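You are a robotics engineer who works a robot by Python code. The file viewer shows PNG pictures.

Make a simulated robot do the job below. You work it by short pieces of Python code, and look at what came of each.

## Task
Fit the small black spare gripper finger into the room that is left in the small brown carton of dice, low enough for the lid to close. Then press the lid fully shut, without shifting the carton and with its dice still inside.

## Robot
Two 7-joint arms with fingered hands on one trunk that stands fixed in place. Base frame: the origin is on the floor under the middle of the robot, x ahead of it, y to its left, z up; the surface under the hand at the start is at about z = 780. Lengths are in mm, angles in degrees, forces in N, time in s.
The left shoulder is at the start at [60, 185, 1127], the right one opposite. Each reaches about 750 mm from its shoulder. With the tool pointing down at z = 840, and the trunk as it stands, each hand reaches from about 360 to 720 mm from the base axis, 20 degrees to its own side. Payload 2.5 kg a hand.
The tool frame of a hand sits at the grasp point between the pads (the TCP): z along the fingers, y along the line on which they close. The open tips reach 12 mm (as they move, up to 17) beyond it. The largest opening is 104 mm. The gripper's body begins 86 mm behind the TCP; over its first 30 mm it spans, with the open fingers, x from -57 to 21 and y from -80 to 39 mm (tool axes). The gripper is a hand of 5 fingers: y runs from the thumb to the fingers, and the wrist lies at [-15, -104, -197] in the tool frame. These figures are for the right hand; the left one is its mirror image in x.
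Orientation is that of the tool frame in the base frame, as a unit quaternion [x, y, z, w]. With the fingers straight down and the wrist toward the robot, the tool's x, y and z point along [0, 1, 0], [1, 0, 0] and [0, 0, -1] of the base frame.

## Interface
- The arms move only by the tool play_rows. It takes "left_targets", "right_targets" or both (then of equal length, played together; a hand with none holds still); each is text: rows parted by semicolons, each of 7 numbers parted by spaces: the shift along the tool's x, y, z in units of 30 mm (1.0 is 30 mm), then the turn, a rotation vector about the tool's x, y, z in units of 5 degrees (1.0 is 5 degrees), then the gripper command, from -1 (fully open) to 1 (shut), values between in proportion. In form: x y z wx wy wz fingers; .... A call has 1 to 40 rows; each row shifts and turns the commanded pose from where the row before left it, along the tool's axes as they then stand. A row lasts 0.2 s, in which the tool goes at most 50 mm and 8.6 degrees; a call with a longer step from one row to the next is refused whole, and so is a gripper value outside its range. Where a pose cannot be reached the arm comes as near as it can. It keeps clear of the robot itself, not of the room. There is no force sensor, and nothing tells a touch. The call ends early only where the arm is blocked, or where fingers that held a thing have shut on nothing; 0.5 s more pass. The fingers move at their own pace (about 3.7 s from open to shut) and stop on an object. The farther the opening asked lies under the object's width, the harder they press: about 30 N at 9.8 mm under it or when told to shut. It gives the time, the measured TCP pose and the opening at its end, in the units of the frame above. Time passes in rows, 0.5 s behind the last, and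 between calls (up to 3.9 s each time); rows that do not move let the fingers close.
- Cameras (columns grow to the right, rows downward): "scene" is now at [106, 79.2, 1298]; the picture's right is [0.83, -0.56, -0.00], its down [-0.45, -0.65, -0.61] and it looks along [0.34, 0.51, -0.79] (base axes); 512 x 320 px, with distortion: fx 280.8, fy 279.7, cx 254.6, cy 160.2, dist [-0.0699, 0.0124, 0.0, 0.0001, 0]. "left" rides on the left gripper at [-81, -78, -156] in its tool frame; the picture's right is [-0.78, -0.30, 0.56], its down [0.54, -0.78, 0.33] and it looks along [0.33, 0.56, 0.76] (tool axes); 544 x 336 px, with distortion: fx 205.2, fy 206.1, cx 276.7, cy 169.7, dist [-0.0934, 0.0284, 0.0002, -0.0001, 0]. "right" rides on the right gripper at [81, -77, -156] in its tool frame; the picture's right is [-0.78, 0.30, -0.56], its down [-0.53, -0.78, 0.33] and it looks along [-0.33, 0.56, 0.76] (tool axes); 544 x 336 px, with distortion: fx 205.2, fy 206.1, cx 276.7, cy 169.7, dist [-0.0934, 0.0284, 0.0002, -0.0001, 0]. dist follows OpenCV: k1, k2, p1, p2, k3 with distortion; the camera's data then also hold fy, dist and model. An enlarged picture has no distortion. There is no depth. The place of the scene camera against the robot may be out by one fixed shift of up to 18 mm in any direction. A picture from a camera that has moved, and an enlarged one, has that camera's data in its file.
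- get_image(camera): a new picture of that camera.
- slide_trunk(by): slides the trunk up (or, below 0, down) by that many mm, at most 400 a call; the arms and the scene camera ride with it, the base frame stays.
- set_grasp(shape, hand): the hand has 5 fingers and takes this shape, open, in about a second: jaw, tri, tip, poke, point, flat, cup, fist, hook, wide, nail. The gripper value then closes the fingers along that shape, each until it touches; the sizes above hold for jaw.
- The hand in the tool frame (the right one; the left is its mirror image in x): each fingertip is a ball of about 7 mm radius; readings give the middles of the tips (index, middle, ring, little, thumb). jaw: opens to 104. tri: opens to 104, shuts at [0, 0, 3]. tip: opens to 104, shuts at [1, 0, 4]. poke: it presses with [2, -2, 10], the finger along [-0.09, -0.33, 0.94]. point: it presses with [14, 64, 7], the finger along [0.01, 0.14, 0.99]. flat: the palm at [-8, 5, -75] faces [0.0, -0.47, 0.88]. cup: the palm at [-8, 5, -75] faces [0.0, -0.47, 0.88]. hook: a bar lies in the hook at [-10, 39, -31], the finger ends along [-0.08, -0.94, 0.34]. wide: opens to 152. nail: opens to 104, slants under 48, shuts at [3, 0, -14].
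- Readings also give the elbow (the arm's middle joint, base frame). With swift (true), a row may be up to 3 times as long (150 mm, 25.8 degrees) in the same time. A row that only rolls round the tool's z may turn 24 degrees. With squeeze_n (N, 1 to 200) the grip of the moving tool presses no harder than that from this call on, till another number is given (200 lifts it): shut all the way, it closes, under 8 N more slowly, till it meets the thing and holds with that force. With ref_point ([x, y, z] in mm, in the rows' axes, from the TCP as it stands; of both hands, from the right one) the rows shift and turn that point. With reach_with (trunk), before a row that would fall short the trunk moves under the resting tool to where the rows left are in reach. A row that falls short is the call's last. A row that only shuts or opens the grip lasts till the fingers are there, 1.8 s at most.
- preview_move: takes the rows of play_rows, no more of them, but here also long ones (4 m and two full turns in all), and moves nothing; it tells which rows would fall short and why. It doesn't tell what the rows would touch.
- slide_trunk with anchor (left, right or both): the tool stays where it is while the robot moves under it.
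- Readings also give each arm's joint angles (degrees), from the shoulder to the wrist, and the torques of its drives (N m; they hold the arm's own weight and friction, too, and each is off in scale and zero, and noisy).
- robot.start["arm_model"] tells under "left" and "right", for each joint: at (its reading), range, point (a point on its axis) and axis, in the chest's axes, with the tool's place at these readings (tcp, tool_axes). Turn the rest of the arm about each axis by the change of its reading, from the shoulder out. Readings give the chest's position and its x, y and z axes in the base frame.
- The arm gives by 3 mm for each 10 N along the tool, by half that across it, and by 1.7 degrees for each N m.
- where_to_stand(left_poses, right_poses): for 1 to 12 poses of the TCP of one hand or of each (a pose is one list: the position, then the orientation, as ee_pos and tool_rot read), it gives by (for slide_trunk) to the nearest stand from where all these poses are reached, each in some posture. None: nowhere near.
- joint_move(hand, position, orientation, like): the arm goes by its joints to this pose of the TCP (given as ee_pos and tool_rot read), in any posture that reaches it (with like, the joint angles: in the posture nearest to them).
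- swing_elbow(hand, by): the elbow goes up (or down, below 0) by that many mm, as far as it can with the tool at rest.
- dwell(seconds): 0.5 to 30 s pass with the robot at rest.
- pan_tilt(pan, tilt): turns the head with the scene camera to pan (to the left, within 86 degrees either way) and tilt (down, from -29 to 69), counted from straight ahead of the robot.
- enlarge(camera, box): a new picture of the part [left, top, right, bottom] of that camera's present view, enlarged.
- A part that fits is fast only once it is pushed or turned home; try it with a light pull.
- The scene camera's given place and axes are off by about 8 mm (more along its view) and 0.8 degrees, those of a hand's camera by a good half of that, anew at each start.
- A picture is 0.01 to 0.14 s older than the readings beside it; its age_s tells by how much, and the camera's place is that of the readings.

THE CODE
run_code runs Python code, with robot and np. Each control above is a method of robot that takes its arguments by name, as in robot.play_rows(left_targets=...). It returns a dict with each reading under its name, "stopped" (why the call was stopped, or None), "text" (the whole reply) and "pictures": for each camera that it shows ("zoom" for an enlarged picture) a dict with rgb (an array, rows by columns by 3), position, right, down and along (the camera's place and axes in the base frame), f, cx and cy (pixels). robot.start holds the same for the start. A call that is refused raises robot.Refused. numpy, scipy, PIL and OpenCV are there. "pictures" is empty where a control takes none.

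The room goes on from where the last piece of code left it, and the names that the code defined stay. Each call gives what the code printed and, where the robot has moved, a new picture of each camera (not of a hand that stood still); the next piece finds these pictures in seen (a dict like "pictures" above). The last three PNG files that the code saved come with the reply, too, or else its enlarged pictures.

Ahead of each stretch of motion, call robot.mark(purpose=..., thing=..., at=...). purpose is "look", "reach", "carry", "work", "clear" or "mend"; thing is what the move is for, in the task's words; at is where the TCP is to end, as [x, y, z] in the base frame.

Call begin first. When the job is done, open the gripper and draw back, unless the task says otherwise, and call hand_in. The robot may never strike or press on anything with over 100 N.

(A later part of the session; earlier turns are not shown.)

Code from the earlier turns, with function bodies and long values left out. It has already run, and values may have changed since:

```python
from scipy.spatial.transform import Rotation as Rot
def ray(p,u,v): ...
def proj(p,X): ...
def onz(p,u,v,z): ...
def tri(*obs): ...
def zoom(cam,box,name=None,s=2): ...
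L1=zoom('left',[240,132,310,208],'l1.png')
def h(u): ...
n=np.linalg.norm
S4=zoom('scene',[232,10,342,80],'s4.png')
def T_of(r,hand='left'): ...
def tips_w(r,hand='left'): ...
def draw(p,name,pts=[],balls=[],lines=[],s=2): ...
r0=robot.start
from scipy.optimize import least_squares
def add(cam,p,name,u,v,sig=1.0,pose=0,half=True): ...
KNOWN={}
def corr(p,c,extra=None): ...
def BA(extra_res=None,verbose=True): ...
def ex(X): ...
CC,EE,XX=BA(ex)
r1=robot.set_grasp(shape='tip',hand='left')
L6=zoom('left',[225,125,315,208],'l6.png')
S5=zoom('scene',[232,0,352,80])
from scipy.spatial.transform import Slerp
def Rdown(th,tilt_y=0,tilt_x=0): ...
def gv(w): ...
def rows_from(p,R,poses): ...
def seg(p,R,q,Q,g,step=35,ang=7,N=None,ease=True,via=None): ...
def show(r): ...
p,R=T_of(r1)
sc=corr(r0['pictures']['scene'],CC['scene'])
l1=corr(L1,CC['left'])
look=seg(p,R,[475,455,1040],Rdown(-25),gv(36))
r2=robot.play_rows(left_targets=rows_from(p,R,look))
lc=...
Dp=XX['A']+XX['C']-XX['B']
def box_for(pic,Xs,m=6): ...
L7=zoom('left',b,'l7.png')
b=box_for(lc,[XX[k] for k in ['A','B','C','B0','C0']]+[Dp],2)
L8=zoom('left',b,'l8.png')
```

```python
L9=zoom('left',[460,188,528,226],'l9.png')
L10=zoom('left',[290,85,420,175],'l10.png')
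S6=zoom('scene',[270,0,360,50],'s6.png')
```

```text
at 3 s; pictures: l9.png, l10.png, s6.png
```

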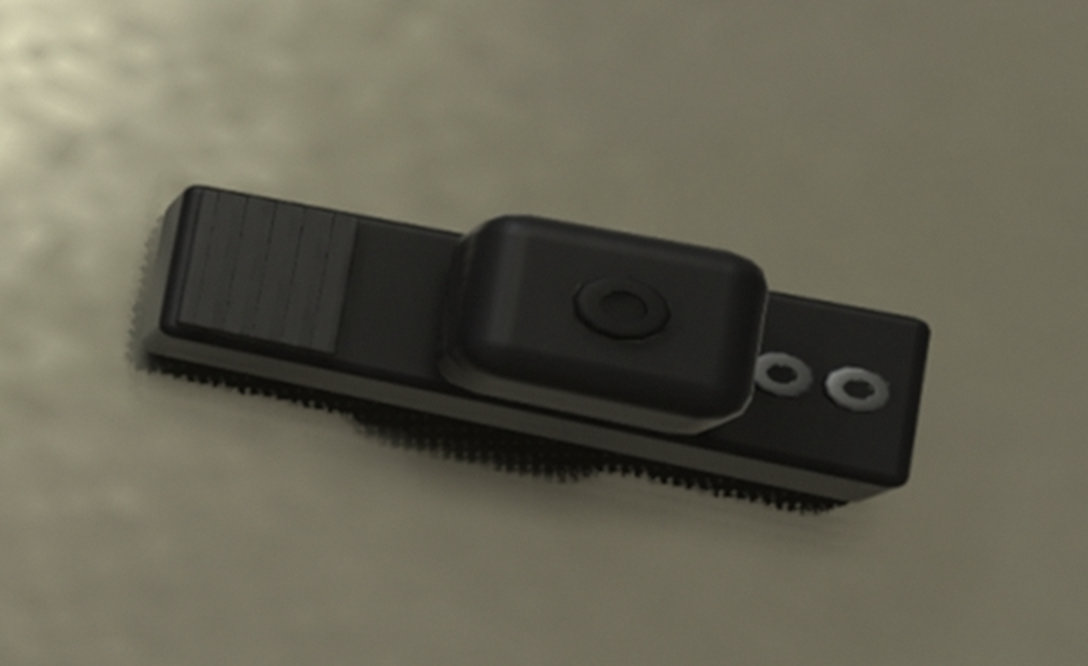

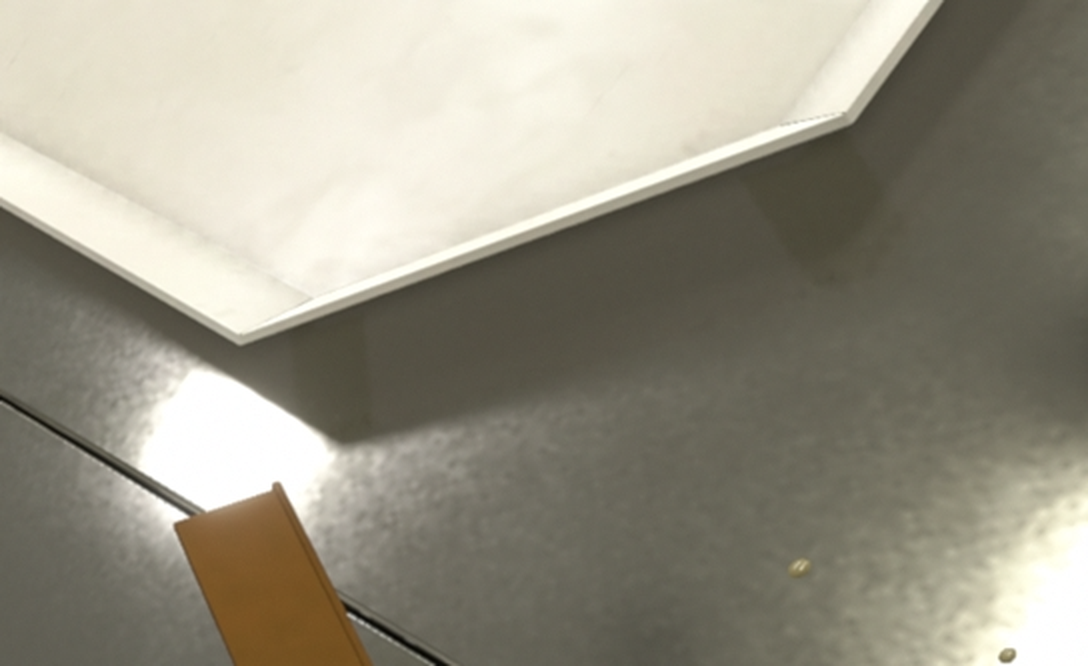

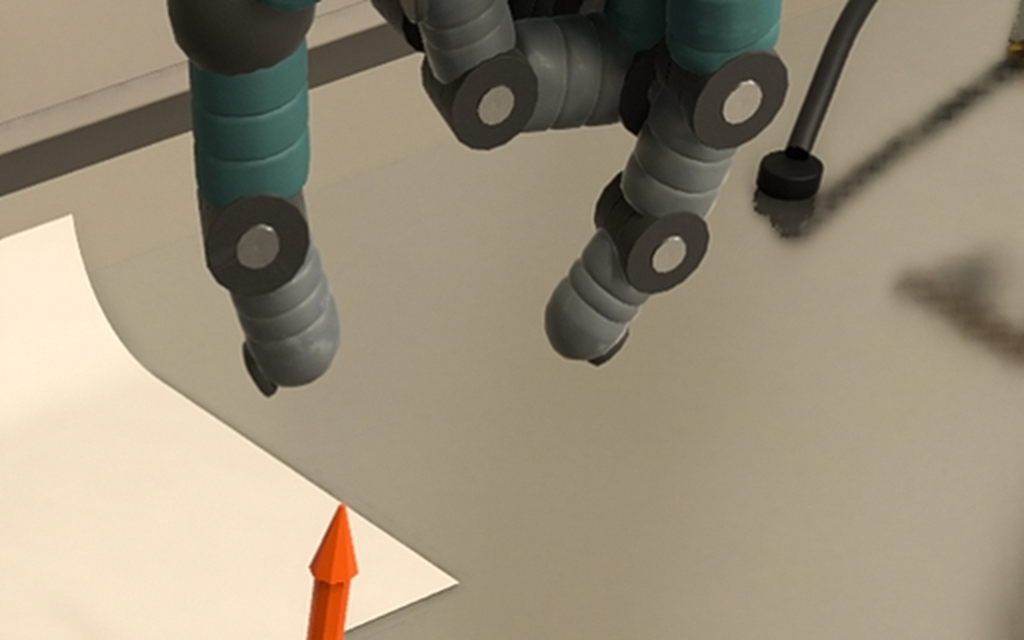

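```python
for k,uv in {'A':(345,657),'B':(786,471),'B0':(877,501),'LL':(855,281),'FL':(684,321)}.items(): add('left',L8,k,*uv,1.5,pose=1)
add('left',L7,'LR',571,47,1,pose=1);add('left',L7,'FR',486,82,1,pose=1)
for k,uv in {'knob':(623,309),'s1':(782,373),'s2':(857,389)}.items(): add('left',L9,k,*uv,1.5,pose=1)
for k,uv in {'tipA':(163,333),'tipB':(190,185),'endA':(907,484),'endB':(929,320)}.items(): add('left',L9,k,*uv,3,pose=1)
add('left',L10,'cr1',799,567,1,pose=1);add('left',L10,'cr2',1007,655,1,pose=1);add('left',L10,'t2',241,336,2,pose=1);add('left',L10,'t3',847,116,2,pose=1)
tw=tips_w(r2)
KNOWN['ix1']=(tw[0],.7);KNOWN['th1']=(tw[4],.7)
add('scene',S6,'ix1',584,321,1.5,pose=1);add('scene',S6,'th1',293,340,1.5,pose=1)
add('left',L8,'ix1',160,82,2,pose=1)
add('scene',S6,'otip',343,503,1.5,pose=1);add('scene',S4,'otip',629,283,1.5);add('scene',S6,'pap',459,582,1.5,pose=1);add('scene',S4,'pap',720,346,1.5)
KNOWN['otip']=(np.array([635,635,865.]),30);KNOWN['pap']=(np.array([720,700,781.]),30)
CC,EE,XX=BA(ex)
def cp(p,cam='left',pose=None): return corr(p,CC[cam],EE.get((cam,pose)))
l8=cp(L8,'left',1)
ZT=XX['B0'][2];ZR=XX['B'][2]
XX['D']=onz(l8,h(222),h(237),ZR)
U=XX['C']-XX['B'];U[2]=0;U/=n(U);V=np.array([-U[1],U[0],0]);O=np.r_[XX['B'][:2],ZT]
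MB=np.stack([U,V,[0,0,1]],1)
tob=lambda X:(np.array(X)-O)@MB
frb=lambda x:O+np.array(x)@MB.T
print('yaw',np.degrees(np.arctan2(U[1],U[0])))
for k in ['A','B','C','D','LL','LR','FL','FR']: print(k,tob(XX[k]).round(1))
print('pips',tob(tri((l8,h(476),h(561)),(cp(L1,'left',0),h(445),h(535)))[0]),tob(tri((l8,h(494),h(503)),(cp(L1,'left',0),h(470),h(503)))[0]))
for nm,uv in {'d1':(408,312),'d2':(485,532),'d6':(611,213)}.items(): print(nm,tob(onz(l8,h(uv[0]),h(uv[1]),ZT+22)).round(1))
```

```text
cost 37.340590398505256 114
scene [-9.05 -6.45  4.54 -0.76 -0.16  0.35]
left [ 0.33 -0.67  3.05 -0.08 -0.19 -0.02]
right [-1.48 -0.52  1.59  0.2  -0.04 -0.05]
A [523.6 545.8 846.1] [1.5 1.6 1.9]
B [477.2 458.6 846.5] [1.2 1.2 1.8]
B0 [477.5 458.7 782.1] [1.2 1.3 2. ]
C [563.1 413.7 846.6] [1.5 1.1 1.8]
C0 [563.4 413.6 782.1] [1.5 1.2 2.1]
FL [468.2 438.3 949.9] [1.  0.8 1.2]
FR [550.7 394.3 950.6] [1.2 0.8 1.3]
LL [456.  420.1 941.5] [0.9 0.7 1.1]
LR [541.8 374.8 941.4] [1.1 0.7 1.2]
cr1 [498.  302.7 782.8] [1.3 1.  2.1]
cr2 [447.2 300.9 782.8] [1.2 1.  2.1]
endA [316.9 299.  792.6] [1.1 1.1 2. ]
endB [322.1 284.8 792.3] [1.1 1.1 2.1]
ix0 [ 388.3  343.2 1083.4] [0.5 0.4 0.5]
ix1 [ 498.2  445.7 1036.7] [0.6 0.5 0.5]
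knob [338.8 298.9 806.5] [1.  1.  1.8]
li0 [ 386.6  392.3 1104.9] [0.5 0.5 0.5]
mi0 [ 388.9  360.  1082.2] [0.5 0.4 0.4]
otip [635.3 638.5 869.9] [18.3 18.8 14.7]
pap [736.2 689.2 788.4] [18.9 17.8 15.2]
ri0 [ 389.9  376.9 1085.8] [0.4 0.4 0.4]
s1 [327.2 294.6 793.8] [1.1 1.  1.9]
s2 [323.  293.2 793.5] [1.1 1.  1.9]
t1 [680.3 289.9 784.5] [3.6 1.5 4. ]
t2 [664.7 321.5 824.1] [2.6 1.3 2.9]
t3 [543.3 202.5 823.8] [1.6 1.1 2.5]
th0 [ 271.2  348.9 1083.7] [0.5 0.5 0.5]
th1 [ 452.5  467.1 1037.9] [0.6 0.6 0.5]
tipA [361.3 315.  792.3] [1.1 1.  2.1]
tipB [366.4 300.9 792.7] [1.1 1.  2.1]
yaw -27.59131066228072
A [ 0.7 98.7 64.1]
B [ 0.   0.  64.5]
C [96.9  0.  64.5]
D [97.1 98.3 64.5]
LL [ -1.  -43.9 159.5]
LR [ 96.1 -44.4 159.4]
FL [  1.4 -22.1 167.8]
FR [ 94.9 -22.9 168.5]
pips [17.00867427 82.49706207 23.13425419] [26.61317707 73.18666326 24.03425419]
d1 [76.3 78.2 22. ]
d2 [22.2 78.5 22. ]
d6 [75.1 22.2 22. ]
at 3 s; pictures: none, as the robot has not moved
```

```python
p2,R2=T_of(r2)
tot=lambda X,p=p2,R=R2:((np.array(X)-p)@R).round(1)
l7=cp(L7,'left',1);s6=cp(S6,'scene',1)
for nm,a,b in [('ixPIP',(180,76),(742,101)),('ixDIP',(269,170),(668,253)),('miDIP',(180,325),(495,103)),('thIP',(383,580),(257,246))]:
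    X,e=tri((l7,h(a[0]),h(a[1])),(s6,h(b[0]),h(b[1])));print(nm,tot(X),e)
def onplane(p,u,v,P0,N):
    o,d=ray(p,u,v);return o+d*((P0-o)@N)/(d@N)
for nm,uv in [('thMCP',(240,10)),('thMCPedge',(168,10)),('thnail',(270,395)),('thnail2',(243,347)),('ixnail',(597,364)),('ixnail2',(629,335))]:
    print(nm,tot(onplane(s6,h(uv[0]),h(uv[1]),p2,R2[:,0])))
p1,R1_=T_of(r1);l6=cp(L6);s5=cp(S5,'scene',0)
for nm,a,b in [('ixPIP',(396,187),(741,177)),('ixDIP',(486,235),(737,290)),('miDIP',(419,571),(503,254)),('miPIP',(335,350),(630,183)),('riPIP',(191,480),(533,124))]:
    X,e=tri((l6,h(a[0]),h(a[1])),(s5,h(b[0]),h(b[1])));print('open',nm,tot(X,p1,R1_),e)
for th,ty in [(-28,0),(-28,10),(-40,0),(-40,10),(-50,10),(-50,20),(-60,20),(-60,30),(-70,30)]:
    ps=[list(frb([38,38,z]))+list(Rot.from_matrix(Rdown(th,ty)).as_quat()) for z in (18,110)]
    print(th,ty,robot.where_to_stand(left_poses=ps)['text'])
```

```text
ixPIP [-12.1  38.8 -35.6] [0.2, 0.2]
ixDIP [ -8.5  33.3 -11. ] [0.2, 0.2]
miDIP [  2.1   3.9 -32. ] [0.2, 0.2]
thIP [ -8.3 -36.  -18. ] [0.1, 0.1]
thMCP [ -0.  -39.9 -49.8]
thMCPedge [ -0.  -51.2 -50.6]
thnail [  0.  -28.6  11.5]
thnail2 [ -0.  -34.2   2.8]
ixnail [ 0.  28.4 11.5]
ixnail2 [-0.  33.1  6.9]
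open ixPIP [-14.5  43.7 -37.8] [0.9, 0.9]
open ixDIP [-10.6  52.5 -13.8] [0.8, 0.8]
open miDIP [  2.7   8.3 -27.6] [0.8, 0.8]
open miPIP [  2.5  35.4 -32.2] [0.9, 0.9]
open riPIP [ 23.5  30.5 -35.1] [0.5, 0.5]
-28 0 by: None
-28 10 by: -100.0
-40 0 by: None
-40 10 by: None
-50 10 by: None
-50 20 by: -100.0
-60 20 by: None
-60 30 by: -100.0
-70 30 by: None
at 3 s; pictures: scene
```

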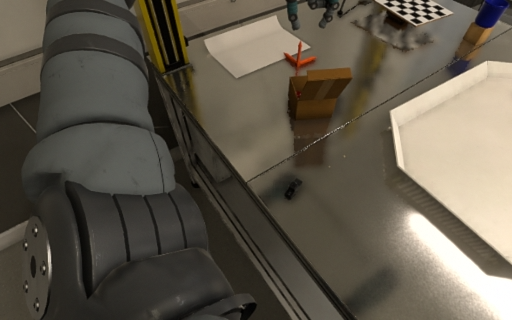

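```python
def hand_spheres(w):
    a=w/2
    ch=[[(0,a+7,4,7),(-.5,a+17,-10,9.5),(-2.5,33+a*.3,-35,11),(-8,30,-80,13)],
        [(9,-4,-47,7),(10,4,-32,9.5),(11,31,-33,11),(12,32,-80,12)],
        [(25,-7,-55,7),(27,0,-39,9),(31,27,-37,10.5),(32,27,-82,12)],
        [(36,-8,-62,6),(39,-3,-48,8),(45,18,-50,10),(47,20,-86,11)],
        [(0,-a-7.5,3,8),(0,-a-19,-17,10.5),(0,-33-a*.4,-50,12),(-2,-34,-80,18),(-3,-36,-105,20)],
        [(-5,20,-88,17),(-2,-35,-115,21)],[(42,15,-90,16),(36,-35,-115,21)],
        [(15,-55,-133,36),(15,-104,-197,42)],
        [(-81,-78,-156,28),(-60,-78,-160,20),(-20,-76,-160,20)]]
    S=[];lab=[]
    for nm,c in zip(['ix','mi','ri','li','th','palmA','palmB','wrist','cam'],ch):
        for j,(s,e) in enumerate(zip(c[:-1],c[1:])):
            for t in np.linspace(0,1,9): S.append(np.array(s)*(1-t)+np.array(e)*t);lab.append(nm+str(j))
    return np.array(S),lab
def sd_box(Pt,c,hs,M=None):
    q=Pt-c
    if M is not None:q=q@M
    d=np.abs(q)-hs
    return n(np.maximum(d,0),axis=1)+np.minimum(d.max(1),0)
def carton(phi=115,dice=True):
    f=np.radians(phi);e=np.array([0,np.cos(f),np.sin(f)]);nn=np.array([0,-np.sin(f),np.cos(f)]);M=np.stack([[1,0,0],e,nn],1);H0=np.array([48.5,0,64.5])
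    B={'w_u0':([1,49,32.25],[1,49.3,32.25],None),'w_u1':([96,49,32.25],[1,49.3,32.25],None),'w_v0':([48.5,1,32.25],[48.5,1,32.25],None),'w_v1':([48.5,97.5,32.25],[48.5,1,32.25],None),
       'lid':(H0+e*52.5-nn*1,[48.5,52.5,1],M),'flap':(H0+e*103-nn*12,[47,1,12],M)}
    if dice:
        for i,c in enumerate([(21.5,77.5),(75.5,77.5),(75,21.5)]): B['die%d'%i]=([*c,13],[11,11,11],None)
    return B
def clear(pb,Rw,w,B,obj=None,SL=None):
    S,lab=SL or hand_spheres(w);Rb=MB.T@Rw;Pt=S[:,:3]@Rb.T+pb;rad=S[:,3]
    if obj is not None:
        Pt=np.r_[Pt,obj[:,:3]@Rb.T+pb];rad=np.r_[rad,obj[:,3]];lab=lab+['obj']*len(obj)
    out={}
    for k,(c,hs,M) in B.items():
        d=sd_box(Pt,np.array(c),np.array(hs),M)-rad;i=d.argmin();out[k]=(round(d[i],1),lab[i])
    return out
def obj_sph(th,ty,tx):
    Rl=Rdown(th,ty,tx).T@Rdown(th)
    o=np.array([(x,0,11) for x in np.linspace(-17,17,5)])@Rl.T+[0,0,3.5]
    return np.c_[o,np.full(5,9)]
def reach(pb,Rw):
    wv=frb(pb)+Rw@np.array([15,-104,-197]);return n((wv-[60,185,0])[:2])
from scipy.optimize import minimize
SL=hand_spheres(24);Bx=carton()
res=[]
for th in range(-90,41,10):
  for ty in range(-20,51,10):
    for tx in (-10,0,10):
        Rw=Rdown(th,ty,tx);ob=obj_sph(th,ty,tx)
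        if reach([48,48,21],Rw)>520: continue
        best=max(((min(v[0] for v in clear(np.array([u,v,21]),Rw,24,Bx,ob,SL).values()),u,v) for u in range(24,66,4) for v in range(24,76,4) if reach([u,v,21],Rw)<495),default=None)
        if best: res.append((best[0],th,ty,tx,best[1],best[2],round(reach([best[1],best[2],21],Rw))))
res.sort(reverse=True)
for r_ in res[:25]: print(r_)
print([r_ for r_ in res if r_[3]==0][:10])
```

```text
(np.float64(1.4), 10, 0, 10, 40, 32, 490)
(np.float64(1.0), 20, 0, 10, 36, 36, 485)
(np.float64(-1.4), 30, 0, 10, 40, 40, 486)
(np.float64(-1.4), 0, 0, 10, 40, 28, 495)
(np.float64(-1.4), -20, 10, 0, 48, 44, 486)
(np.float64(-1.8), -10, 0, 0, 48, 36, 492)
(np.float64(-2.0), -40, 20, 0, 52, 52, 493)
(np.float64(-2.3), 20, -10, 10, 44, 32, 494)
(np.float64(-2.3), 0, 0, 0, 44, 32, 472)
(np.float64(-2.8), 0, 10, 10, 40, 40, 486)
(np.float64(-2.9), -10, 10, 10, 40, 36, 487)
(np.float64(-3.0), -20, 10, -10, 56, 56, 484)
(np.float64(-3.1), 0, 10, -10, 48, 44, 438)
(np.float64(-3.3), 10, 10, 10, 36, 44, 484)
(np.float64(-3.3), 0, -10, 0, 48, 28, 492)
(np.float64(-3.4), 20, -10, 0, 44, 36, 465)
(np.float64(-3.4), -10, 10, -10, 52, 52, 461)
(np.float64(-3.5), 30, -10, 10, 44, 36, 487)
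(np.float64(-3.6), -30, 20, 10, 40, 60, 493)
(np.float64(-3.7), 10, -10, 0, 48, 36, 481)
(np.float64(-3.7), -20, 20, 0, 48, 56, 468)
(np.float64(-3.7), -30, 20, 0, 48, 60, 484)
(np.float64(-4.0), 10, 0, 0, 40, 32, 458)
(np.float64(-4.0), -20, 10, 10, 40, 36, 494)
(np.float64(-4.1), -20, 20, -10, 56, 56, 455)
[(np.float64(-1.4), -20, 10, 0, 48, 44, 486), (np.float64(-1.8), -10, 0, 0, 48, 36, 492), (np.float64(-2.0), -40, 20, 0, 52, 52, 493), (np.float64(-2.3), 0, 0, 0, 44, 32, 472), (np.float64(-3.3), 0, -10, 0, 48, 28, 492), (np.float64(-3.4), 20, -10, 0, 44, 36, 465), (np.float64(-3.7), 10, -10, 0, 48, 36, 481), (np.float64(-3.7), -20, 20, 0, 48, 56, 468), (np.float64(-3.7), -30, 20, 0, 48, 60, 484), (np.float64(-4.0), 10, 0, 0, 40, 32, 458)]
at 3 s; pictures: none, as the robot has not moved
```

```python
def opt(z,x0,fix_tx=None,w=24,maxreach=492,fix_ty=None):
    SL=hand_spheres(w)
    def f(x,pr=False):
        u,v,th,ty,tx=x
        if fix_tx is not None: tx=fix_tx
        if fix_ty is not None: ty=fix_ty
        Rw=Rdown(th,ty,tx);c=clear(np.array([u,v,z]),Rw,w,Bx,obj_sph(th,ty,tx),SL)
        if pr: return np.round([u,v,th,ty,tx],1),round(reach([u,v,z],Rw)),{k:(float(a),b) for k,(a,b) in c.items()}
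        d=np.array([a-(4 if k in('lid','flap') else 0) for k,(a,b) in c.items()])
        return np.log(np.exp(-d/1.0).sum())+max(0,reach([u,v,z],Rw)-maxreach)*.5
    s=minimize(f,x0,method='Nelder-Mead',options=dict(maxiter=700,initial_simplex=np.r_[[x0],np.array(x0)+np.eye(5)*6]))
    return f(s.x,True)
for z in (22,27,32):
    for x0 in ([38,34,15,0,10],[48,44,-20,10,0],[52,52,-45,22,0],[50,50,-70,40,0]):
        print(z,*opt(z,x0))
```

```text
22 [41.  35.1 13.1 -0.9  9.9] 492 {'w_u0': (5.8, 'th1'), 'w_u1': (7.8, 'ix2'), 'w_v0': (3.7, 'th1'), 'w_v1': (0.1, 'li1'), 'lid': (3.9, 'th1'), 'flap': (4.5, 'cam1'), 'die0': (9.9, 'obj'), 'die1': (2.7, 'ix0'), 'die2': (3.4, 'obj')}
22 [ 49.5  46.5 -21.5  11.6  -2.1] 482 {'w_u0': (-1.6, 'th1'), 'w_u1': (-1.6, 'ix1'), 'w_v0': (17.4, 'th2'), 'w_v1': (11.7, 'li1'), 'lid': (4.6, 'cam0'), 'flap': (6.1, 'cam0'), 'die0': (6.4, 'obj'), 'die1': (8.0, 'obj'), 'die2': (3.7, 'obj')}
22 [ 46.6  52.  -36.3  19.6   6.5] 492 {'w_u0': (-0.2, 'th1'), 'w_u1': (0.1, 'ix1'), 'w_v0': (8.5, 'ix2'), 'w_v1': (17.5, 'obj'), 'lid': (7.3, 'ix2'), 'flap': (6.8, 'cam1'), 'die0': (2.6, 'th0'), 'die1': (6.6, 'obj'), 'die2': (2.1, 'ix1')}
22 [ 30.6  61.1 -37.7  33.6 -41.8] 441 {'w_u0': (-9.7, 'th0'), 'w_u1': (39.9, 'ix0'), 'w_v0': (11.6, 'palmA0'), 'w_v1': (8.1, 'obj'), 'lid': (6.6, 'palmA0'), 'flap': (70.7, 'palmA0'), 'die0': (-7.2, 'obj'), 'die1': (13.2, 'ix0'), 'die2': (25.4, 'ix0')}
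27 [40.1 37.5  6.2  2.7  9.5] 492 {'w_u0': (4.2, 'th1'), 'w_u1': (5.2, 'ix2'), 'w_v0': (7.2, 'th1'), 'w_v1': (4.1, 'li1'), 'lid': (7.4, 'th1'), 'flap': (7.0, 'cam1'), 'die0': (6.1, 'obj'), 'die1': (5.8, 'ix0'), 'die2': (6.0, 'obj')}
27 [ 45.6  42.2 -28.4  13.8   3.9] 489 {'w_u0': (-0.5, 'th1'), 'w_u1': (-0.2, 'ix1'), 'w_v0': (13.0, 'ix2'), 'w_v1': (20.6, 'li1'), 'lid': (7.6, 'cam1'), 'flap': (5.7, 'cam1'), 'die0': (5.6, 'obj'), 'die1': (10.9, 'obj'), 'die2': (1.2, 'ix0')}
27 [ 45.6  52.7 -38.4  21.    8.4] 491 {'w_u0': (0.7, 'th1'), 'w_u1': (1.1, 'ix1'), 'w_v0': (8.2, 'ix2'), 'w_v1': (16.8, 'obj'), 'lid': (6.2, 'ix2'), 'flap': (6.9, 'cam1'), 'die0': (1.6, 'th0'), 'die1': (7.0, 'obj'), 'die2': (3.7, 'ix0')}
27 [ 53.1  63.9 -46.1  27.8   9.3] 491 {'w_u0': (5.8, 'th1'), 'w_u1': (-2.7, 'ri1'), 'w_v0': (6.5, 'ix2'), 'w_v1': (5.8, 'obj'), 'lid': (3.2, 'ix2'), 'flap': (9.7, 'wrist0'), 'die0': (-3.7, 'th0'), 'die1': (-3.0, 'obj'), 'die2': (7.6, 'ix1')}
32 [41.8 38.3  4.7  2.1  7.7] 490 {'w_u0': (4.6, 'th1'), 'w_u1': (5.2, 'ix2'), 'w_v0': (8.7, 'th1'), 'w_v1': (5.7, 'ri1'), 'lid': (8.9, 'th1'), 'flap': (10.8, 'cam1'), 'die0': (5.0, 'obj'), 'die1': (9.0, 'ix0'), 'die2': (4.6, 'obj')}
32 [ 49.4  43.1 -14.1   9.3  -4.7] 470 {'w_u0': (0.4, 'th1'), 'w_u1': (0.9, 'ix1'), 'w_v0': (14.4, 'th1'), 'w_v1': (15.9, 'ri1'), 'lid': (6.1, 'cam1'), 'flap': (7.9, 'cam1'), 'die0': (5.5, 'obj'), 'die1': (11.0, 'obj'), 'die2': (1.5, 'obj')}
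32 [ 44.9  53.5 -39.5  21.6   9.7] 492 {'w_u0': (1.7, 'th1'), 'w_u1': (1.8, 'ix1'), 'w_v0': (9.6, 'ix2'), 'w_v1': (16.0, 'obj'), 'lid': (6.9, 'ix2'), 'flap': (8.3, 'cam1'), 'die0': (3.6, 'th0'), 'die1': (7.4, 'obj'), 'die2': (6.7, 'ix0')}
32 [ 48.1  51.7 -42.2  21.6   5.4] 492 {'w_u0': (1.6, 'th1'), 'w_u1': (1.6, 'ix1'), 'w_v0': (8.8, 'ix2'), 'w_v1': (18.0, 'obj'), 'lid': (6.4, 'ix2'), 'flap': (13.1, 'wrist0'), 'die0': (3.3, 'th0'), 'die1': (3.1, 'obj'), 'die2': (6.1, 'ix0')}
at 3 s; pictures: none, as the robot has not moved
```

```python
p,R=T_of(r2)
KN=XX['knob'][:2]
ang=np.degrees(np.arctan2(*((XX['tipA']+XX['tipB']-XX['endA']-XX['endB'])[[1,0]])));print(ang)
Rg=Rdown(ang-90)
app=seg(p,R,[*KN,835],Rg,gv(36),via=[350,312,1000],step=42)
print(len(app),robot.preview_move(left_targets=rows_from(p,R,app))['text'])
print(min(min(v[0] for v in clear(tob(a),Q,36,Bx).values()) for a,Q,g in app))
for tx in (0,5,9):
    Rp=Rdown(10,0,tx)
    ps=app+[(np.r_[KN,803],Rg,0),(np.r_[KN,840],Rg,0)]+seg([*KN,840],Rg,frb([-90,40,130]),Rp,0,N=12)+[(frb([40,37,100]),Rp,0),(frb([40,37,60]),Rp,0),(frb([40,37,23]),Rp,0)]
    print(tx,len(ps),robot.preview_move(left_targets=rows_from(p,R,ps))['text'])
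    for z in (23,40,60,80,100): print(z,{k:(float(a),b) for k,(a,b) in clear(np.array([40,37,z]),Rp,18,Bx,obj_sph(10,0,0)).items() if a<12})
```

```text
19.809938679960233
11 every row is in reach
left fingertips at the last pose, as now bent (base frame): [[347.0, 273.0, 832.0], [345.0, 303.0, 883.0], [359.0, 312.0, 891.0], [369.0, 316.0, 898.0], [329.0, 321.0, 833.0]]
71.0
0 28 left hand would fall short: row 28 (row 28: joint 1, 5 at its end (1 is at the shoulder); short by 25.0 mm and 0.0 degrees; another posture of the arm reaches the last pose; with reach_with the robot looks for a place from which the rows are in reach)
left fingertips at the last pose, as now bent (base frame): [[553.0, 476.0, 802.0], [523.0, 479.0, 853.0], [517.0, 495.0, 861.0], [514.0, 505.0, 868.0], [503.0, 466.0, 803.0]]
23 {'w_u0': (-1.0, 'th1'), 'w_v0': (2.2, 'th1'), 'w_v1': (5.4, 'li1'), 'lid': (2.2, 'th1'), 'flap': (-2.9, 'cam1'), 'die0': (7.0, 'obj'), 'die1': (7.6, 'ix0'), 'die2': (4.6, 'obj')}
40 {'w_u0': (3.1, 'th1'), 'w_v0': (5.6, 'th1'), 'w_v1': (11.8, 'ri1'), 'lid': (5.6, 'th1'), 'flap': (3.8, 'wrist0'), 'die0': (7.1, 'obj'), 'die2': (4.7, 'obj')}
60 {'w_u0': (9.5, 'th0'), 'w_v0': (11.1, 'th0'), 'lid': (10.8, 'th0'), 'flap': (10.8, 'wrist0')}
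80 {}
100 {}
5 28 left hand would fall short: row 28 (row 28: joint 1, 5 at its end (1 is at the shoulder); short by 38.0 mm and 0.0 degrees; another posture of the arm reaches the last pose; with reach_with the robot looks for a place from which the rows are in reach)
left fingertips at the last pose, as now bent (base frame): [[552.0, 475.0, 800.0], [527.0, 480.0, 853.0], [522.0, 495.0, 861.0], [519.0, 506.0, 868.0], [503.0, 466.0, 805.0]]
23 {'w_u0': (2.4, 'th1'), 'w_u1': (10.9, 'ix2'), 'w_v0': (5.0, 'th1'), 'w_v1': (2.3, 'li1'), 'lid': (5.0, 'th1'), 'flap': (0.2, 'cam1'), 'die0': (7.8, 'obj'), 'die1': (5.9, 'ix0'), 'die2': (5.6, 'obj')}
40 {'w_u0': (5.4, 'th1'), 'w_v0': (7.4, 'th1'), 'w_v1': (8.8, 'ri1'), 'lid': (7.5, 'th1'), 'flap': (8.9, 'wrist0'), 'die0': (7.9, 'obj'), 'die2': (5.7, 'obj')}
60 {'w_u0': (11.4, 'th0'), 'w_v0': (11.8, 'obj')}
80 {'w_v0': (11.8, 'obj'), 'lid': (11.9, 'obj')}
100 {}
9 28 left hand would fall short: row 27, 28 (row 27: joint 1, 5 at its end (1 is at the shoulder); short by 21.0 mm and 0.0 degrees; another posture of the arm reaches the last pose; with reach_with the robot looks for a place from which the rows are in reach)
left fingertips at the last pose, as now bent (base frame): [[552.0, 476.0, 798.0], [530.0, 481.0, 853.0], [525.0, 496.0, 861.0], [524.0, 507.0, 868.0], [502.0, 467.0, 807.0]]
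23 {'w_u0': (5.1, 'th1'), 'w_u1': (8.3, 'ix2'), 'w_v0': (7.1, 'th1'), 'w_v1': (-0.3, 'li1'), 'lid': (5.2, 'cam0'), 'flap': (4.1, 'cam1'), 'die0': (8.4, 'obj'), 'die1': (4.9, 'ix0'), 'die2': (6.4, 'obj')}
40 {'w_u0': (7.2, 'th1'), 'w_u1': (10.7, 'ix1'), 'w_v0': (8.8, 'th1'), 'w_v1': (6.5, 'ri1'), 'lid': (9.0, 'th1'), 'die0': (8.5, 'obj'), 'die2': (6.5, 'obj')}
60 {'w_v0': (11.1, 'obj')}
80 {'w_v0': (11.2, 'obj'), 'lid': (11.3, 'obj')}
100 {}
at 3 s; pictures: scene
```

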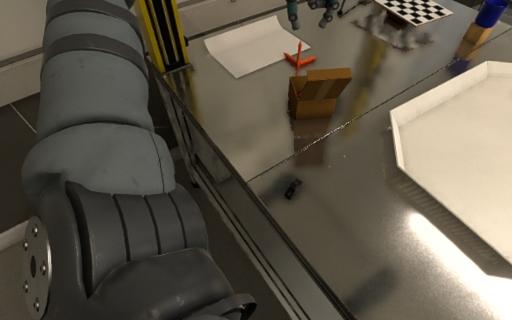

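```python
AM=robot.start['arm_model']['left']
Q0=np.array(AM['at']);RNG=np.array(AM['range']);AP=np.array(AM['point']);AX=np.array(AM['axis']);AX=AX/n(AX,axis=1)[:,None]
CH=np.array(r2['chest position']);CR=np.array(r2['chest axes']).T
def fk(q,dz=0):
    Rm=np.eye(3);t=np.zeros(3);Rs=Rot.from_rotvec(AX*np.radians(np.array(q)-Q0)[:,None]).as_matrix();J=[]
    for i in range(7):
        J.append(Rm@AP[i]+t)
        t=t+Rm@(AP[i]-Rs[i]@AP[i]);Rm=Rm@Rs[i]
    c=CH+[0,0,dz]
    return c+CR@(Rm@np.array(AM['tcp'])+t),CR@Rm@np.array(AM['tool_axes']).T,c+np.array(J)@CR.T
print(fk(r2['left_joint angles'])[0],r2['left_ee_pos'])
def ik(pos,Rw,q0,dz=0,wreg=.02):
    def f(q):
        a,Bm,J=fk(q,dz);m=np.minimum(q-RNG[:,0],RNG[:,1]-q)
        return np.r_[a-pos,np.degrees(Rot.from_matrix(Bm.T@Rw).as_rotvec())*3,(q-q0)*wreg*.2,np.maximum(0,20-m)*wreg*3]
    s=least_squares(f,np.clip(q0,RNG[:,0]+.1,RNG[:,1]-.1),bounds=(RNG[:,0],RNG[:,1]))
    return s.x,n(s.fun[:6])
def run_ik(ps,q,dz,every=None):
    out=[]
    for a,Q,g in ps:
        q,e=ik(a,Q,q,dz);out.append((q,e,fk(q,dz)[2][3]))
    return out
Rp=Rdown(10,0,8)
for dz in (0,-60,-100,-140):
    ps=[(a,Q,g) for a,Q,g in app]+[(np.r_[KN,803],Rg,0),(np.r_[KN,840],Rg,0)]+seg([*KN,840],Rg,frb([-90,40,130]),Rp,0,N=12)+[(frb([40,37,100]),Rp,0),(frb([40,37,60]),Rp,0),(frb([40,37,23]),Rp,0)]
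    o=run_ik(ps,np.array(r2['left_joint angles']),dz)
    print(dz)
    for i in (11,24,25,27): print('  ',i,o[i][0].round(0),round(o[i][1],1),o[i][2].round(0))
```

```text
[ 472.81600903  454.8519881  1042.07942515] [475.8, 456.2, 1040.3]
0
   11 [-46. 102.  11. 103. 140. -39. -87.] 0.0 [ 118.  448. 1154.]
   24 [-27. 118. -13.  72. 144. -35. -23.] 0.0 [ 134.  426. 1227.]
   25 [-64. 131.  19.  53. 146. -36. -14.] 0.0 [ 232.  386. 1187.]
   27 [-66. 135.   4.  65. 164. -14. -21.] 25.8 [ 244.  375. 1186.]
-60
   11 [-38.  88.  26. 108. 118. -59. -66.] 0.0 [  73.  455. 1053.]
   24 [-37.  97.  42.  70.  96. -67.  -6.] 0.0 [  99.  452. 1093.]
   25 [-55. 131.  18.  53. 141. -44. -11.] 0.0 [ 220.  386. 1153.]
   27 [-66. 134.  11.  52. 159. -33. -20.] 0.5 [ 243.  377. 1126.]
-100
   11 [-33.  85.  31. 109. 117. -69. -60.] 0.0 [  67.  455. 1005.]
   24 [-33. 100.  43.  68.  97. -73.  -6.] 0.0 [ 105.  449. 1068.]
   25 [-52. 130.  23.  51. 135. -52.  -9.] 0.0 [ 214.  387. 1122.]
   27 [-60. 131.  17.  53. 145. -39. -13.] 0.0 [ 228.  385. 1099.]
-140
   11 [-30.  85.  37. 109. 118. -75. -56.] 0.0 [ 69. 455. 969.]
   24 [-30. 104.  44.  63.  99. -78.  -8.] 0.0 [ 113.  444. 1047.]
   25 [-51. 130.  30.  46. 130. -59.  -8.] 0.0 [ 213.  385. 1088.]
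   27 [-55. 131.  18.  53. 142. -44. -11.] 0.0 [ 221.  385. 1075.]
at 3 s; pictures: none, as the robot has not moved
```

```python
robot.mark(purpose='reach',thing='small black spare gripper finger',at=[float(KN[0]),float(KN[1]),803])
app=seg(p,R,[*KN,950],Rg,gv(36),via=[370,335,1025],step=42)
print(min(min(v[0] for v in clear(tob(a),Q,36,Bx).values()) for a,Q,g in app))
r3=robot.play_rows(left_targets=rows_from(p,R,app));show(r3)
assert r3['stopped'] is None and r3['left_ee_pos'][2]>940
r4=robot.slide_trunk(by=-110);show(r4);print(r4['right_ee_pos'])
lc=cp(robot.get_image(camera='left')['pictures']['left'])
b=box_for(lc,[XX[k] for k in ['tipA','tipB','endA','endB']]+list(tips_w(r4)[[0,4]]),14)
L11=zoom('left',b,'l11.png')
sc=cp(robot.get_image(camera='scene')['pictures']['scene'],'scene')
b=box_for(sc,[XX[k] for k in ['tipA','tipB','endA','endB']]+list(tips_w(r4)),14)
S7=zoom('scene',b,'s7.png')
```

```text
75.9
stopped None t 5.2
left_ee_pos [337.9, 296.8, 950.7]
left_tool_rot [0.985, 0.174, -0.001, 0.0]
left_grip_width 36.7
left_fingertips [[-0.2, 25.1, 3.5], [8.9, -3.9, -47.4], [24.7, -7.4, -55.1], [36.2, -8.1, -61.9], [-0.1, -25.8, 2.4]]
left_joint angles [-30.0, 84.9, 38.3, 110.6, 117.9, -76.4, -53.5]
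left_joint torques [4.93, 5.7, 5.2, -0.68, 0.64, 0.26, -0.01]
left_elbow [68.1, 455.0, 1110.2]
chest position [3.7, 2.4, 1126.3]
stopped None t 7.1
left_ee_pos [339.8, 297.5, 840.6]
left_tool_rot [0.985, 0.174, -0.001, 0.0]
left_grip_width 36.7
left_fingertips [[-0.2, 25.1, 3.5], [8.9, -3.9, -47.4], [24.7, -7.4, -55.1], [36.2, -8.1, -61.9], [-0.1, -25.8, 2.4]]
left_joint angles [-33.9, 85.4, 41.8, 110.4, 118.5, -76.0, -54.0]
left_joint torques [4.61, 5.86, 5.22, -0.26, 0.51, 0.45, 0.0]
left_elbow [68.2, 453.3, 1004.2]
chest position [3.4, 2.5, 1016.2]
[493.6, 58.1, 986.4]
at 7 s; pictures: scene, right, left, l11.png, s7.png
```

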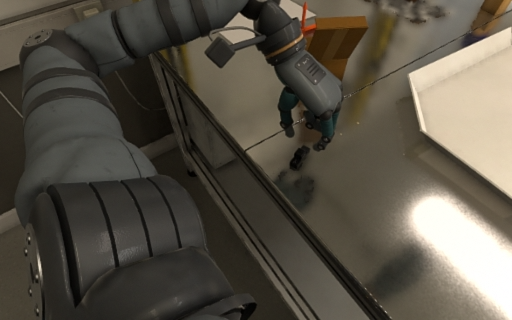

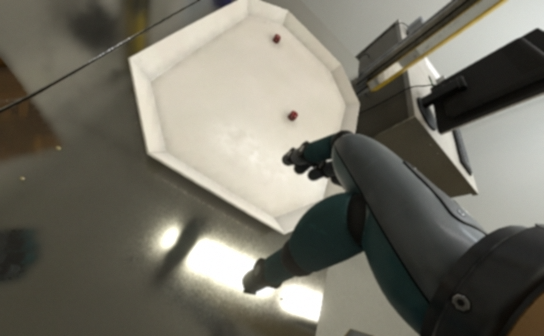

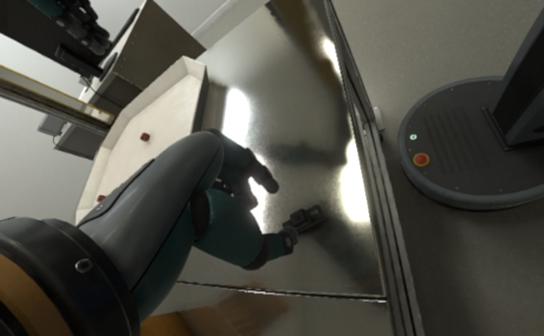

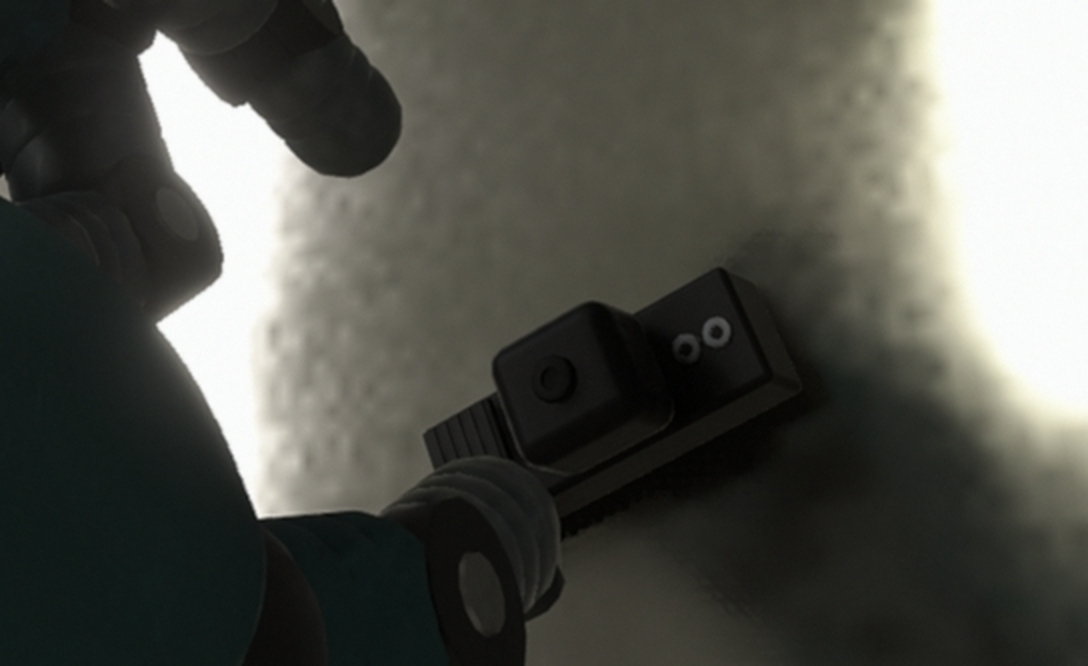

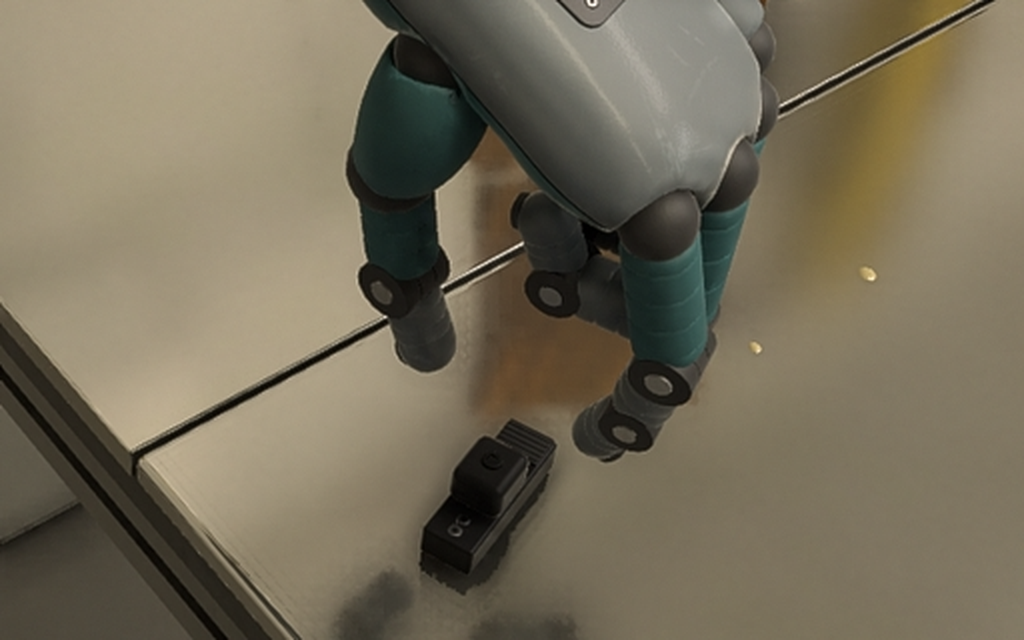

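```python
for k,uv in {'knob':(551,379),'s1':(685,348),'s2':(717,331)}.items(): add('left',L11,k,*uv,1,pose=2)
add('left',L11,'endB',721,267,2.5,pose=2);add('left',L11,'endA',771,377,2.5,pose=2)
for k,uv in {'knob':(492,461),'s1':(463,520),'s2':(455,530),'cr1':(868,274),'cr2':(755,347)}.items(): add('scene',S7,k,*uv,1,pose=2)
tw=tips_w(r4);KNOWN['ix2']=(tw[0],.7);KNOWN['th2']=(tw[4],.7)
add('scene',S7,'ix2',601,432,1.5,pose=2);add('scene',S7,'th2',426,342,1.5,pose=2);add('left',L11,'ix2',345,120,2,pose=2)
CC,EE,XX=BA(ex)
l11=cp(L11,'left',2)
print('bottom corner',onplane(l11,h(802),h(391),XX['endA'],Rg[:,0]))
S8=zoom('scene',[195,0,355,160],'s8.png')
S9=zoom('scene',[198,0,318,80],'s9.png')
```

```text
cost 42.544996573445964 140
scene [-9.14 -6.59  4.28 -0.78 -0.17  0.41]
left [ 0.08 -0.66  3.45 -0.1  -0.22  0.05]
right [-1.54 -0.57  1.79  0.19 -0.03 -0.02]
A [524.3 546.6 845.1] [1.1 1.1 1.3]
B [477.8 459.3 845.5] [0.9 0.7 1.1]
B0 [478.  459.5 780.8] [0.9 0.8 1.2]
C [563.8 414.2 845.6] [1.1 0.9 1.1]
C0 [564.  414.2 780.8] [1.1 0.9 1.2]
FL [468.7 438.8 949.4] [0.8 0.6 1. ]
FR [551.2 394.7 950. ] [1.1 0.7 1. ]
LL [456.5 420.6 940.9] [0.7 0.5 0.8]
LR [542.3 375.1 940.8] [0.9 0.6 0.8]
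cr1 [498.4 303.1 781.6] [0.9 0.7 1.2]
cr2 [447.6 301.3 781.5] [0.8 0.6 1.2]
endA [316.9 299.6 791.5] [0.6 0.5 1.2]
endB [322.1 285.4 791.2] [0.7 0.6 1.2]
ix0 [ 388.3  343.2 1083.4] [0.5 0.4 0.5]
ix1 [ 498.3  445.8 1036.7] [0.5 0.5 0.5]
ix2 [347.9 273.7 837. ] [0.5 0.5 0.6]
knob [339.  299.5 805.7] [0.6 0.5 1. ]
li0 [ 386.6  392.3 1104.9] [0.5 0.5 0.5]
mi0 [ 388.9  360.  1082.2] [0.4 0.4 0.4]
otip [635.3 638.5 869.7] [18.3 18.8 14.7]
pap [736.2 689.1 788.2] [18.8 17.8 15.2]
ri0 [ 389.9  376.9 1085.9] [0.4 0.4 0.4]
s1 [327.3 295.2 792.6] [0.6 0.5 1. ]
s2 [323.  293.7 792.4] [0.6 0.5 1. ]
t1 [681.2 290.2 783. ] [3.3 1.4 3.4]
t2 [665.5 321.8 823. ] [2.3 1.2 2.4]
t3 [543.8 202.6 822.6] [1.4 0.9 1.8]
th0 [ 271.3  349.  1083.8] [0.4 0.5 0.5]
th1 [ 452.5  467.2 1037.9] [0.6 0.6 0.5]
th2 [330.7 321.9 838.2] [0.6 0.6 0.6]
tipA [361.5 315.5 791.2] [0.7 0.6 1.3]
tipB [366.6 301.4 791.7] [0.7 0.6 1.3]
bottom corner [316.7477825  300.08926399 782.04171405]
at 7 s; pictures: s8.png, s9.png
```

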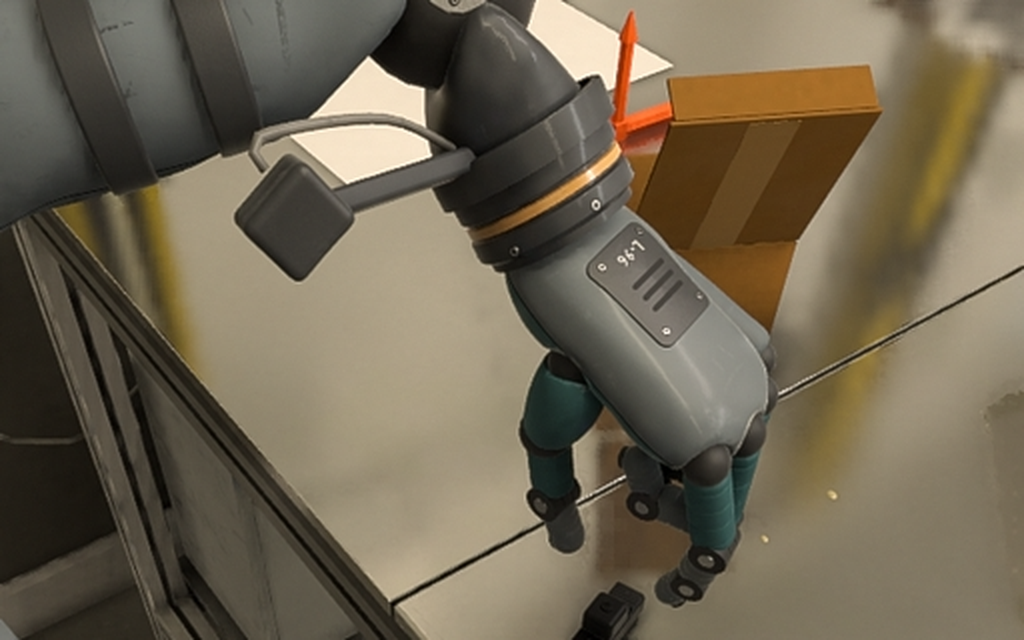

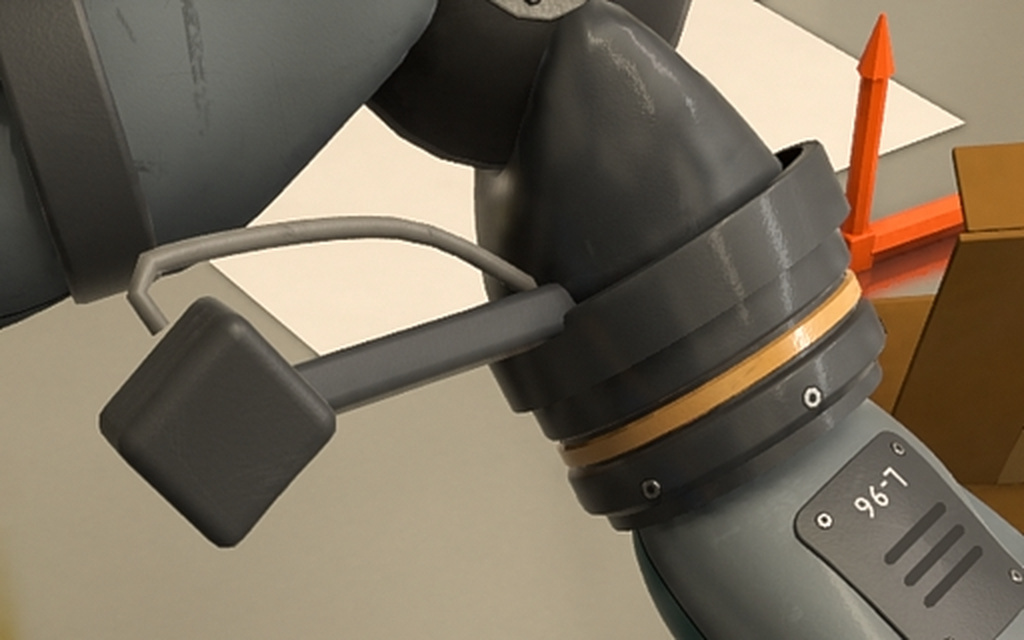

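```python
p,R=T_of(r4)
G=np.array([340.3,299.8,802.0])
robot.mark(purpose='reach',thing='small black spare gripper finger',at=G.tolist())
r5=robot.play_rows(left_targets=rows_from(p,R,seg(p,R,G,R,gv(30),N=4)),squeeze_n=8);show(r5)
p,R=T_of(r5)
if n(p-G)<2.2:
    r6=robot.play_rows(left_targets='0 0 0 0 0 0 1; 0 0 0 0 0 0 1',squeeze_n=8);show(r6)
else: r6=r5
lc=cp(robot.get_image(camera='left')['pictures']['left'])
b=box_for(lc,[XX[k] for k in ['tipA','tipB','endA','endB']]+list(tips_w(r6)[[0,4]]),18)
L12=zoom('left',b,'l12.png')
sc=cp(robot.get_image(camera='scene')['pictures']['scene'],'scene')
b=box_for(sc,[XX[k] for k in ['tipA','tipB','endA','endB']]+list(tips_w(r6)),14)
S10=zoom('scene',b,'s10.png')
```

```text
stopped None t 8.9
left_ee_pos [338.3, 297.1, 802.6]
left_tool_rot [0.985, 0.174, -0.001, 0.0]
left_grip_width 26.5
left_fingertips [[0.6, 22.2, 4.6], [8.9, -3.9, -47.4], [24.7, -7.4, -55.1], [36.3, -8.3, -61.0], [-0.5, -23.2, 2.9]]
left_joint angles [-36.4, 84.3, 36.8, 110.5, 116.4, -70.4, -58.0]
left_joint torques [5.1, 5.51, 5.66, 0.17, 0.56, 0.28, 0.09]
left_elbow [63.4, 456.8, 995.6]
chest position [3.5, 2.5, 1016.2]
at 9 s; pictures: scene, left, l12.png, s10.png
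```

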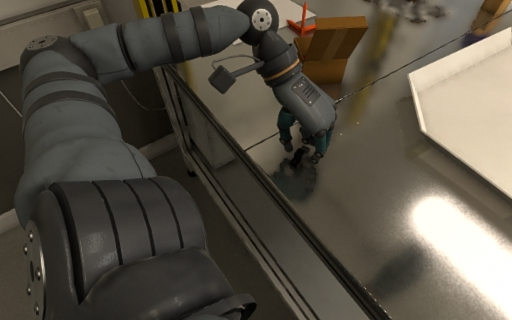

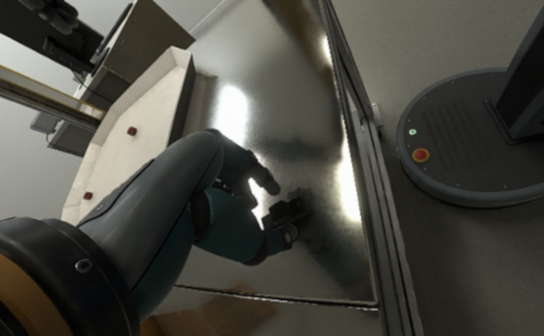

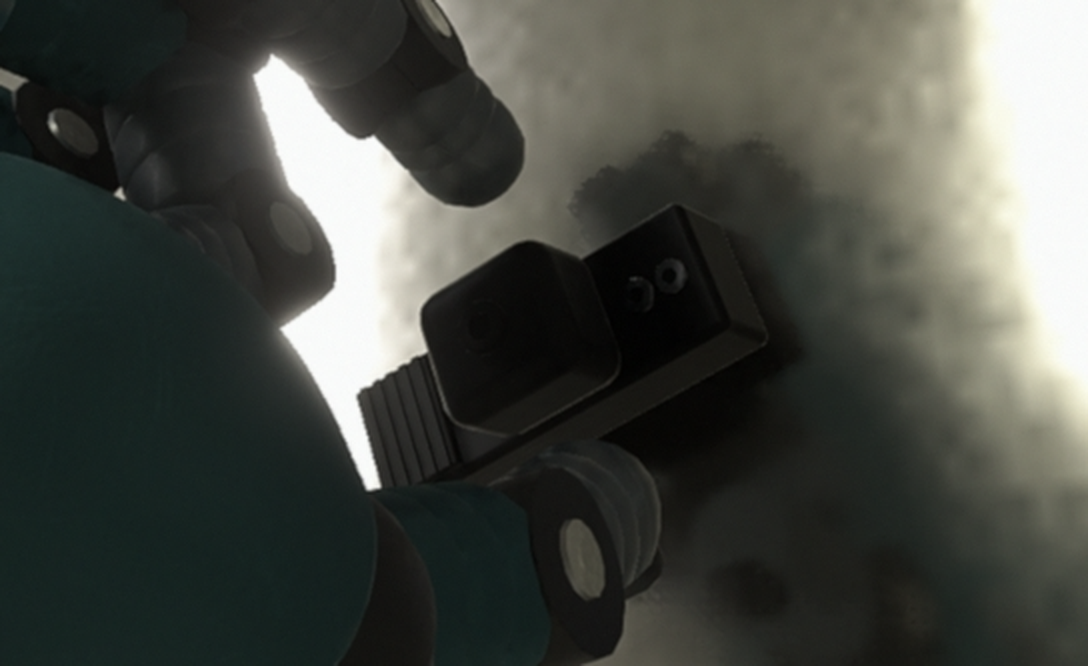

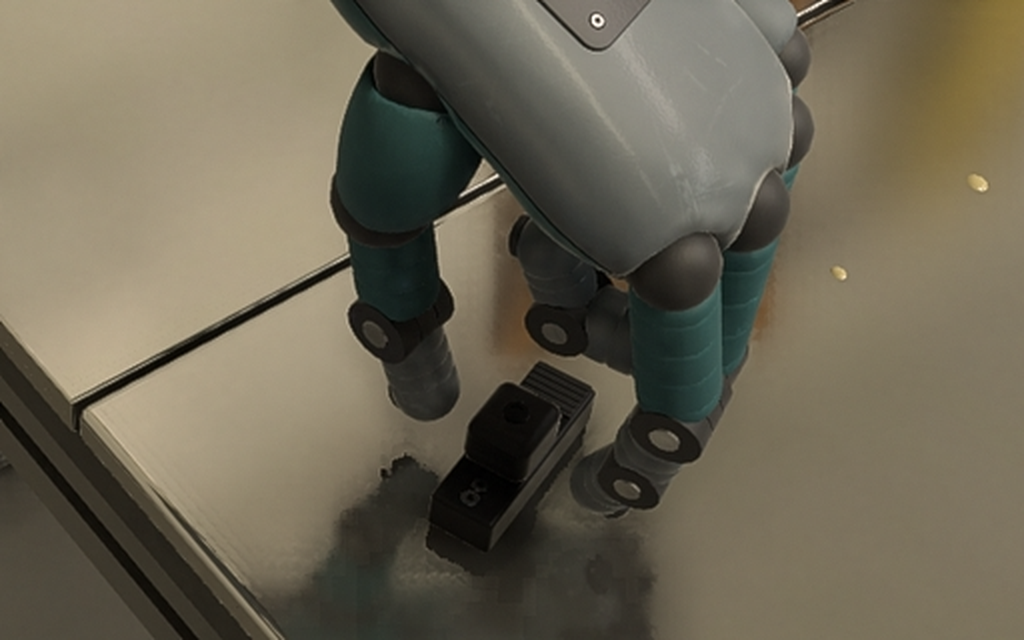

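```python
p,R=T_of(r5);l12=cp(L12)
print(onz(l12,h(483),h(324),805.7),onz(l12,h(670),h(276),792.4))
r6=robot.play_rows(left_targets=rows_from(p,R,[(np.r_[G[:2],802.4],R,gv(30)),(np.r_[G[:2],802.4],R,1),(np.r_[G[:2],802.4],R,1)]),squeeze_n=8);show(r6)
lc=cp(robot.get_image(camera='left')['pictures']['left'])
b=box_for(lc,[XX[k] for k in ['tipA','tipB','endA','endB']]+list(tips_w(r6)[[0,4]]),18)
L12=zoom('left',b,'l12.png')
sc=cp(robot.get_image(camera='scene')['pictures']['scene'],'scene')
b=box_for(sc,[XX[k] for k in ['tipA','tipB','endA','endB']]+list(tips_w(r6)),14)
S10=zoom('scene',b,'s10.png')
```

```text
[339.00137129 299.1917188  805.7       ] [323.01720446 293.62439084 792.4       ]
stopped None t 10.6
left_ee_pos [339.9, 301.6, 802.1]
left_tool_rot [0.985, 0.174, -0.001, 0.0]
left_grip_width 11.9
left_fingertips [[-0.1, 12.1, 3.6], [8.2, -3.5, -53.4], [25.2, -7.0, -60.6], [36.3, -8.1, -67.6], [0.2, -14.4, 3.3]]
left_joint angles [-36.3, 84.9, 36.4, 109.4, 117.0, -70.2, -58.9]
left_joint torques [4.58, 5.28, 5.88, -0.2, 0.64, 0.29, 0.05]
left_elbow [65.5, 453.4, 998.9]
chest position [3.5, 2.5, 1016.2]
at 11 s; pictures: scene, left, l12.png, s10.png
```

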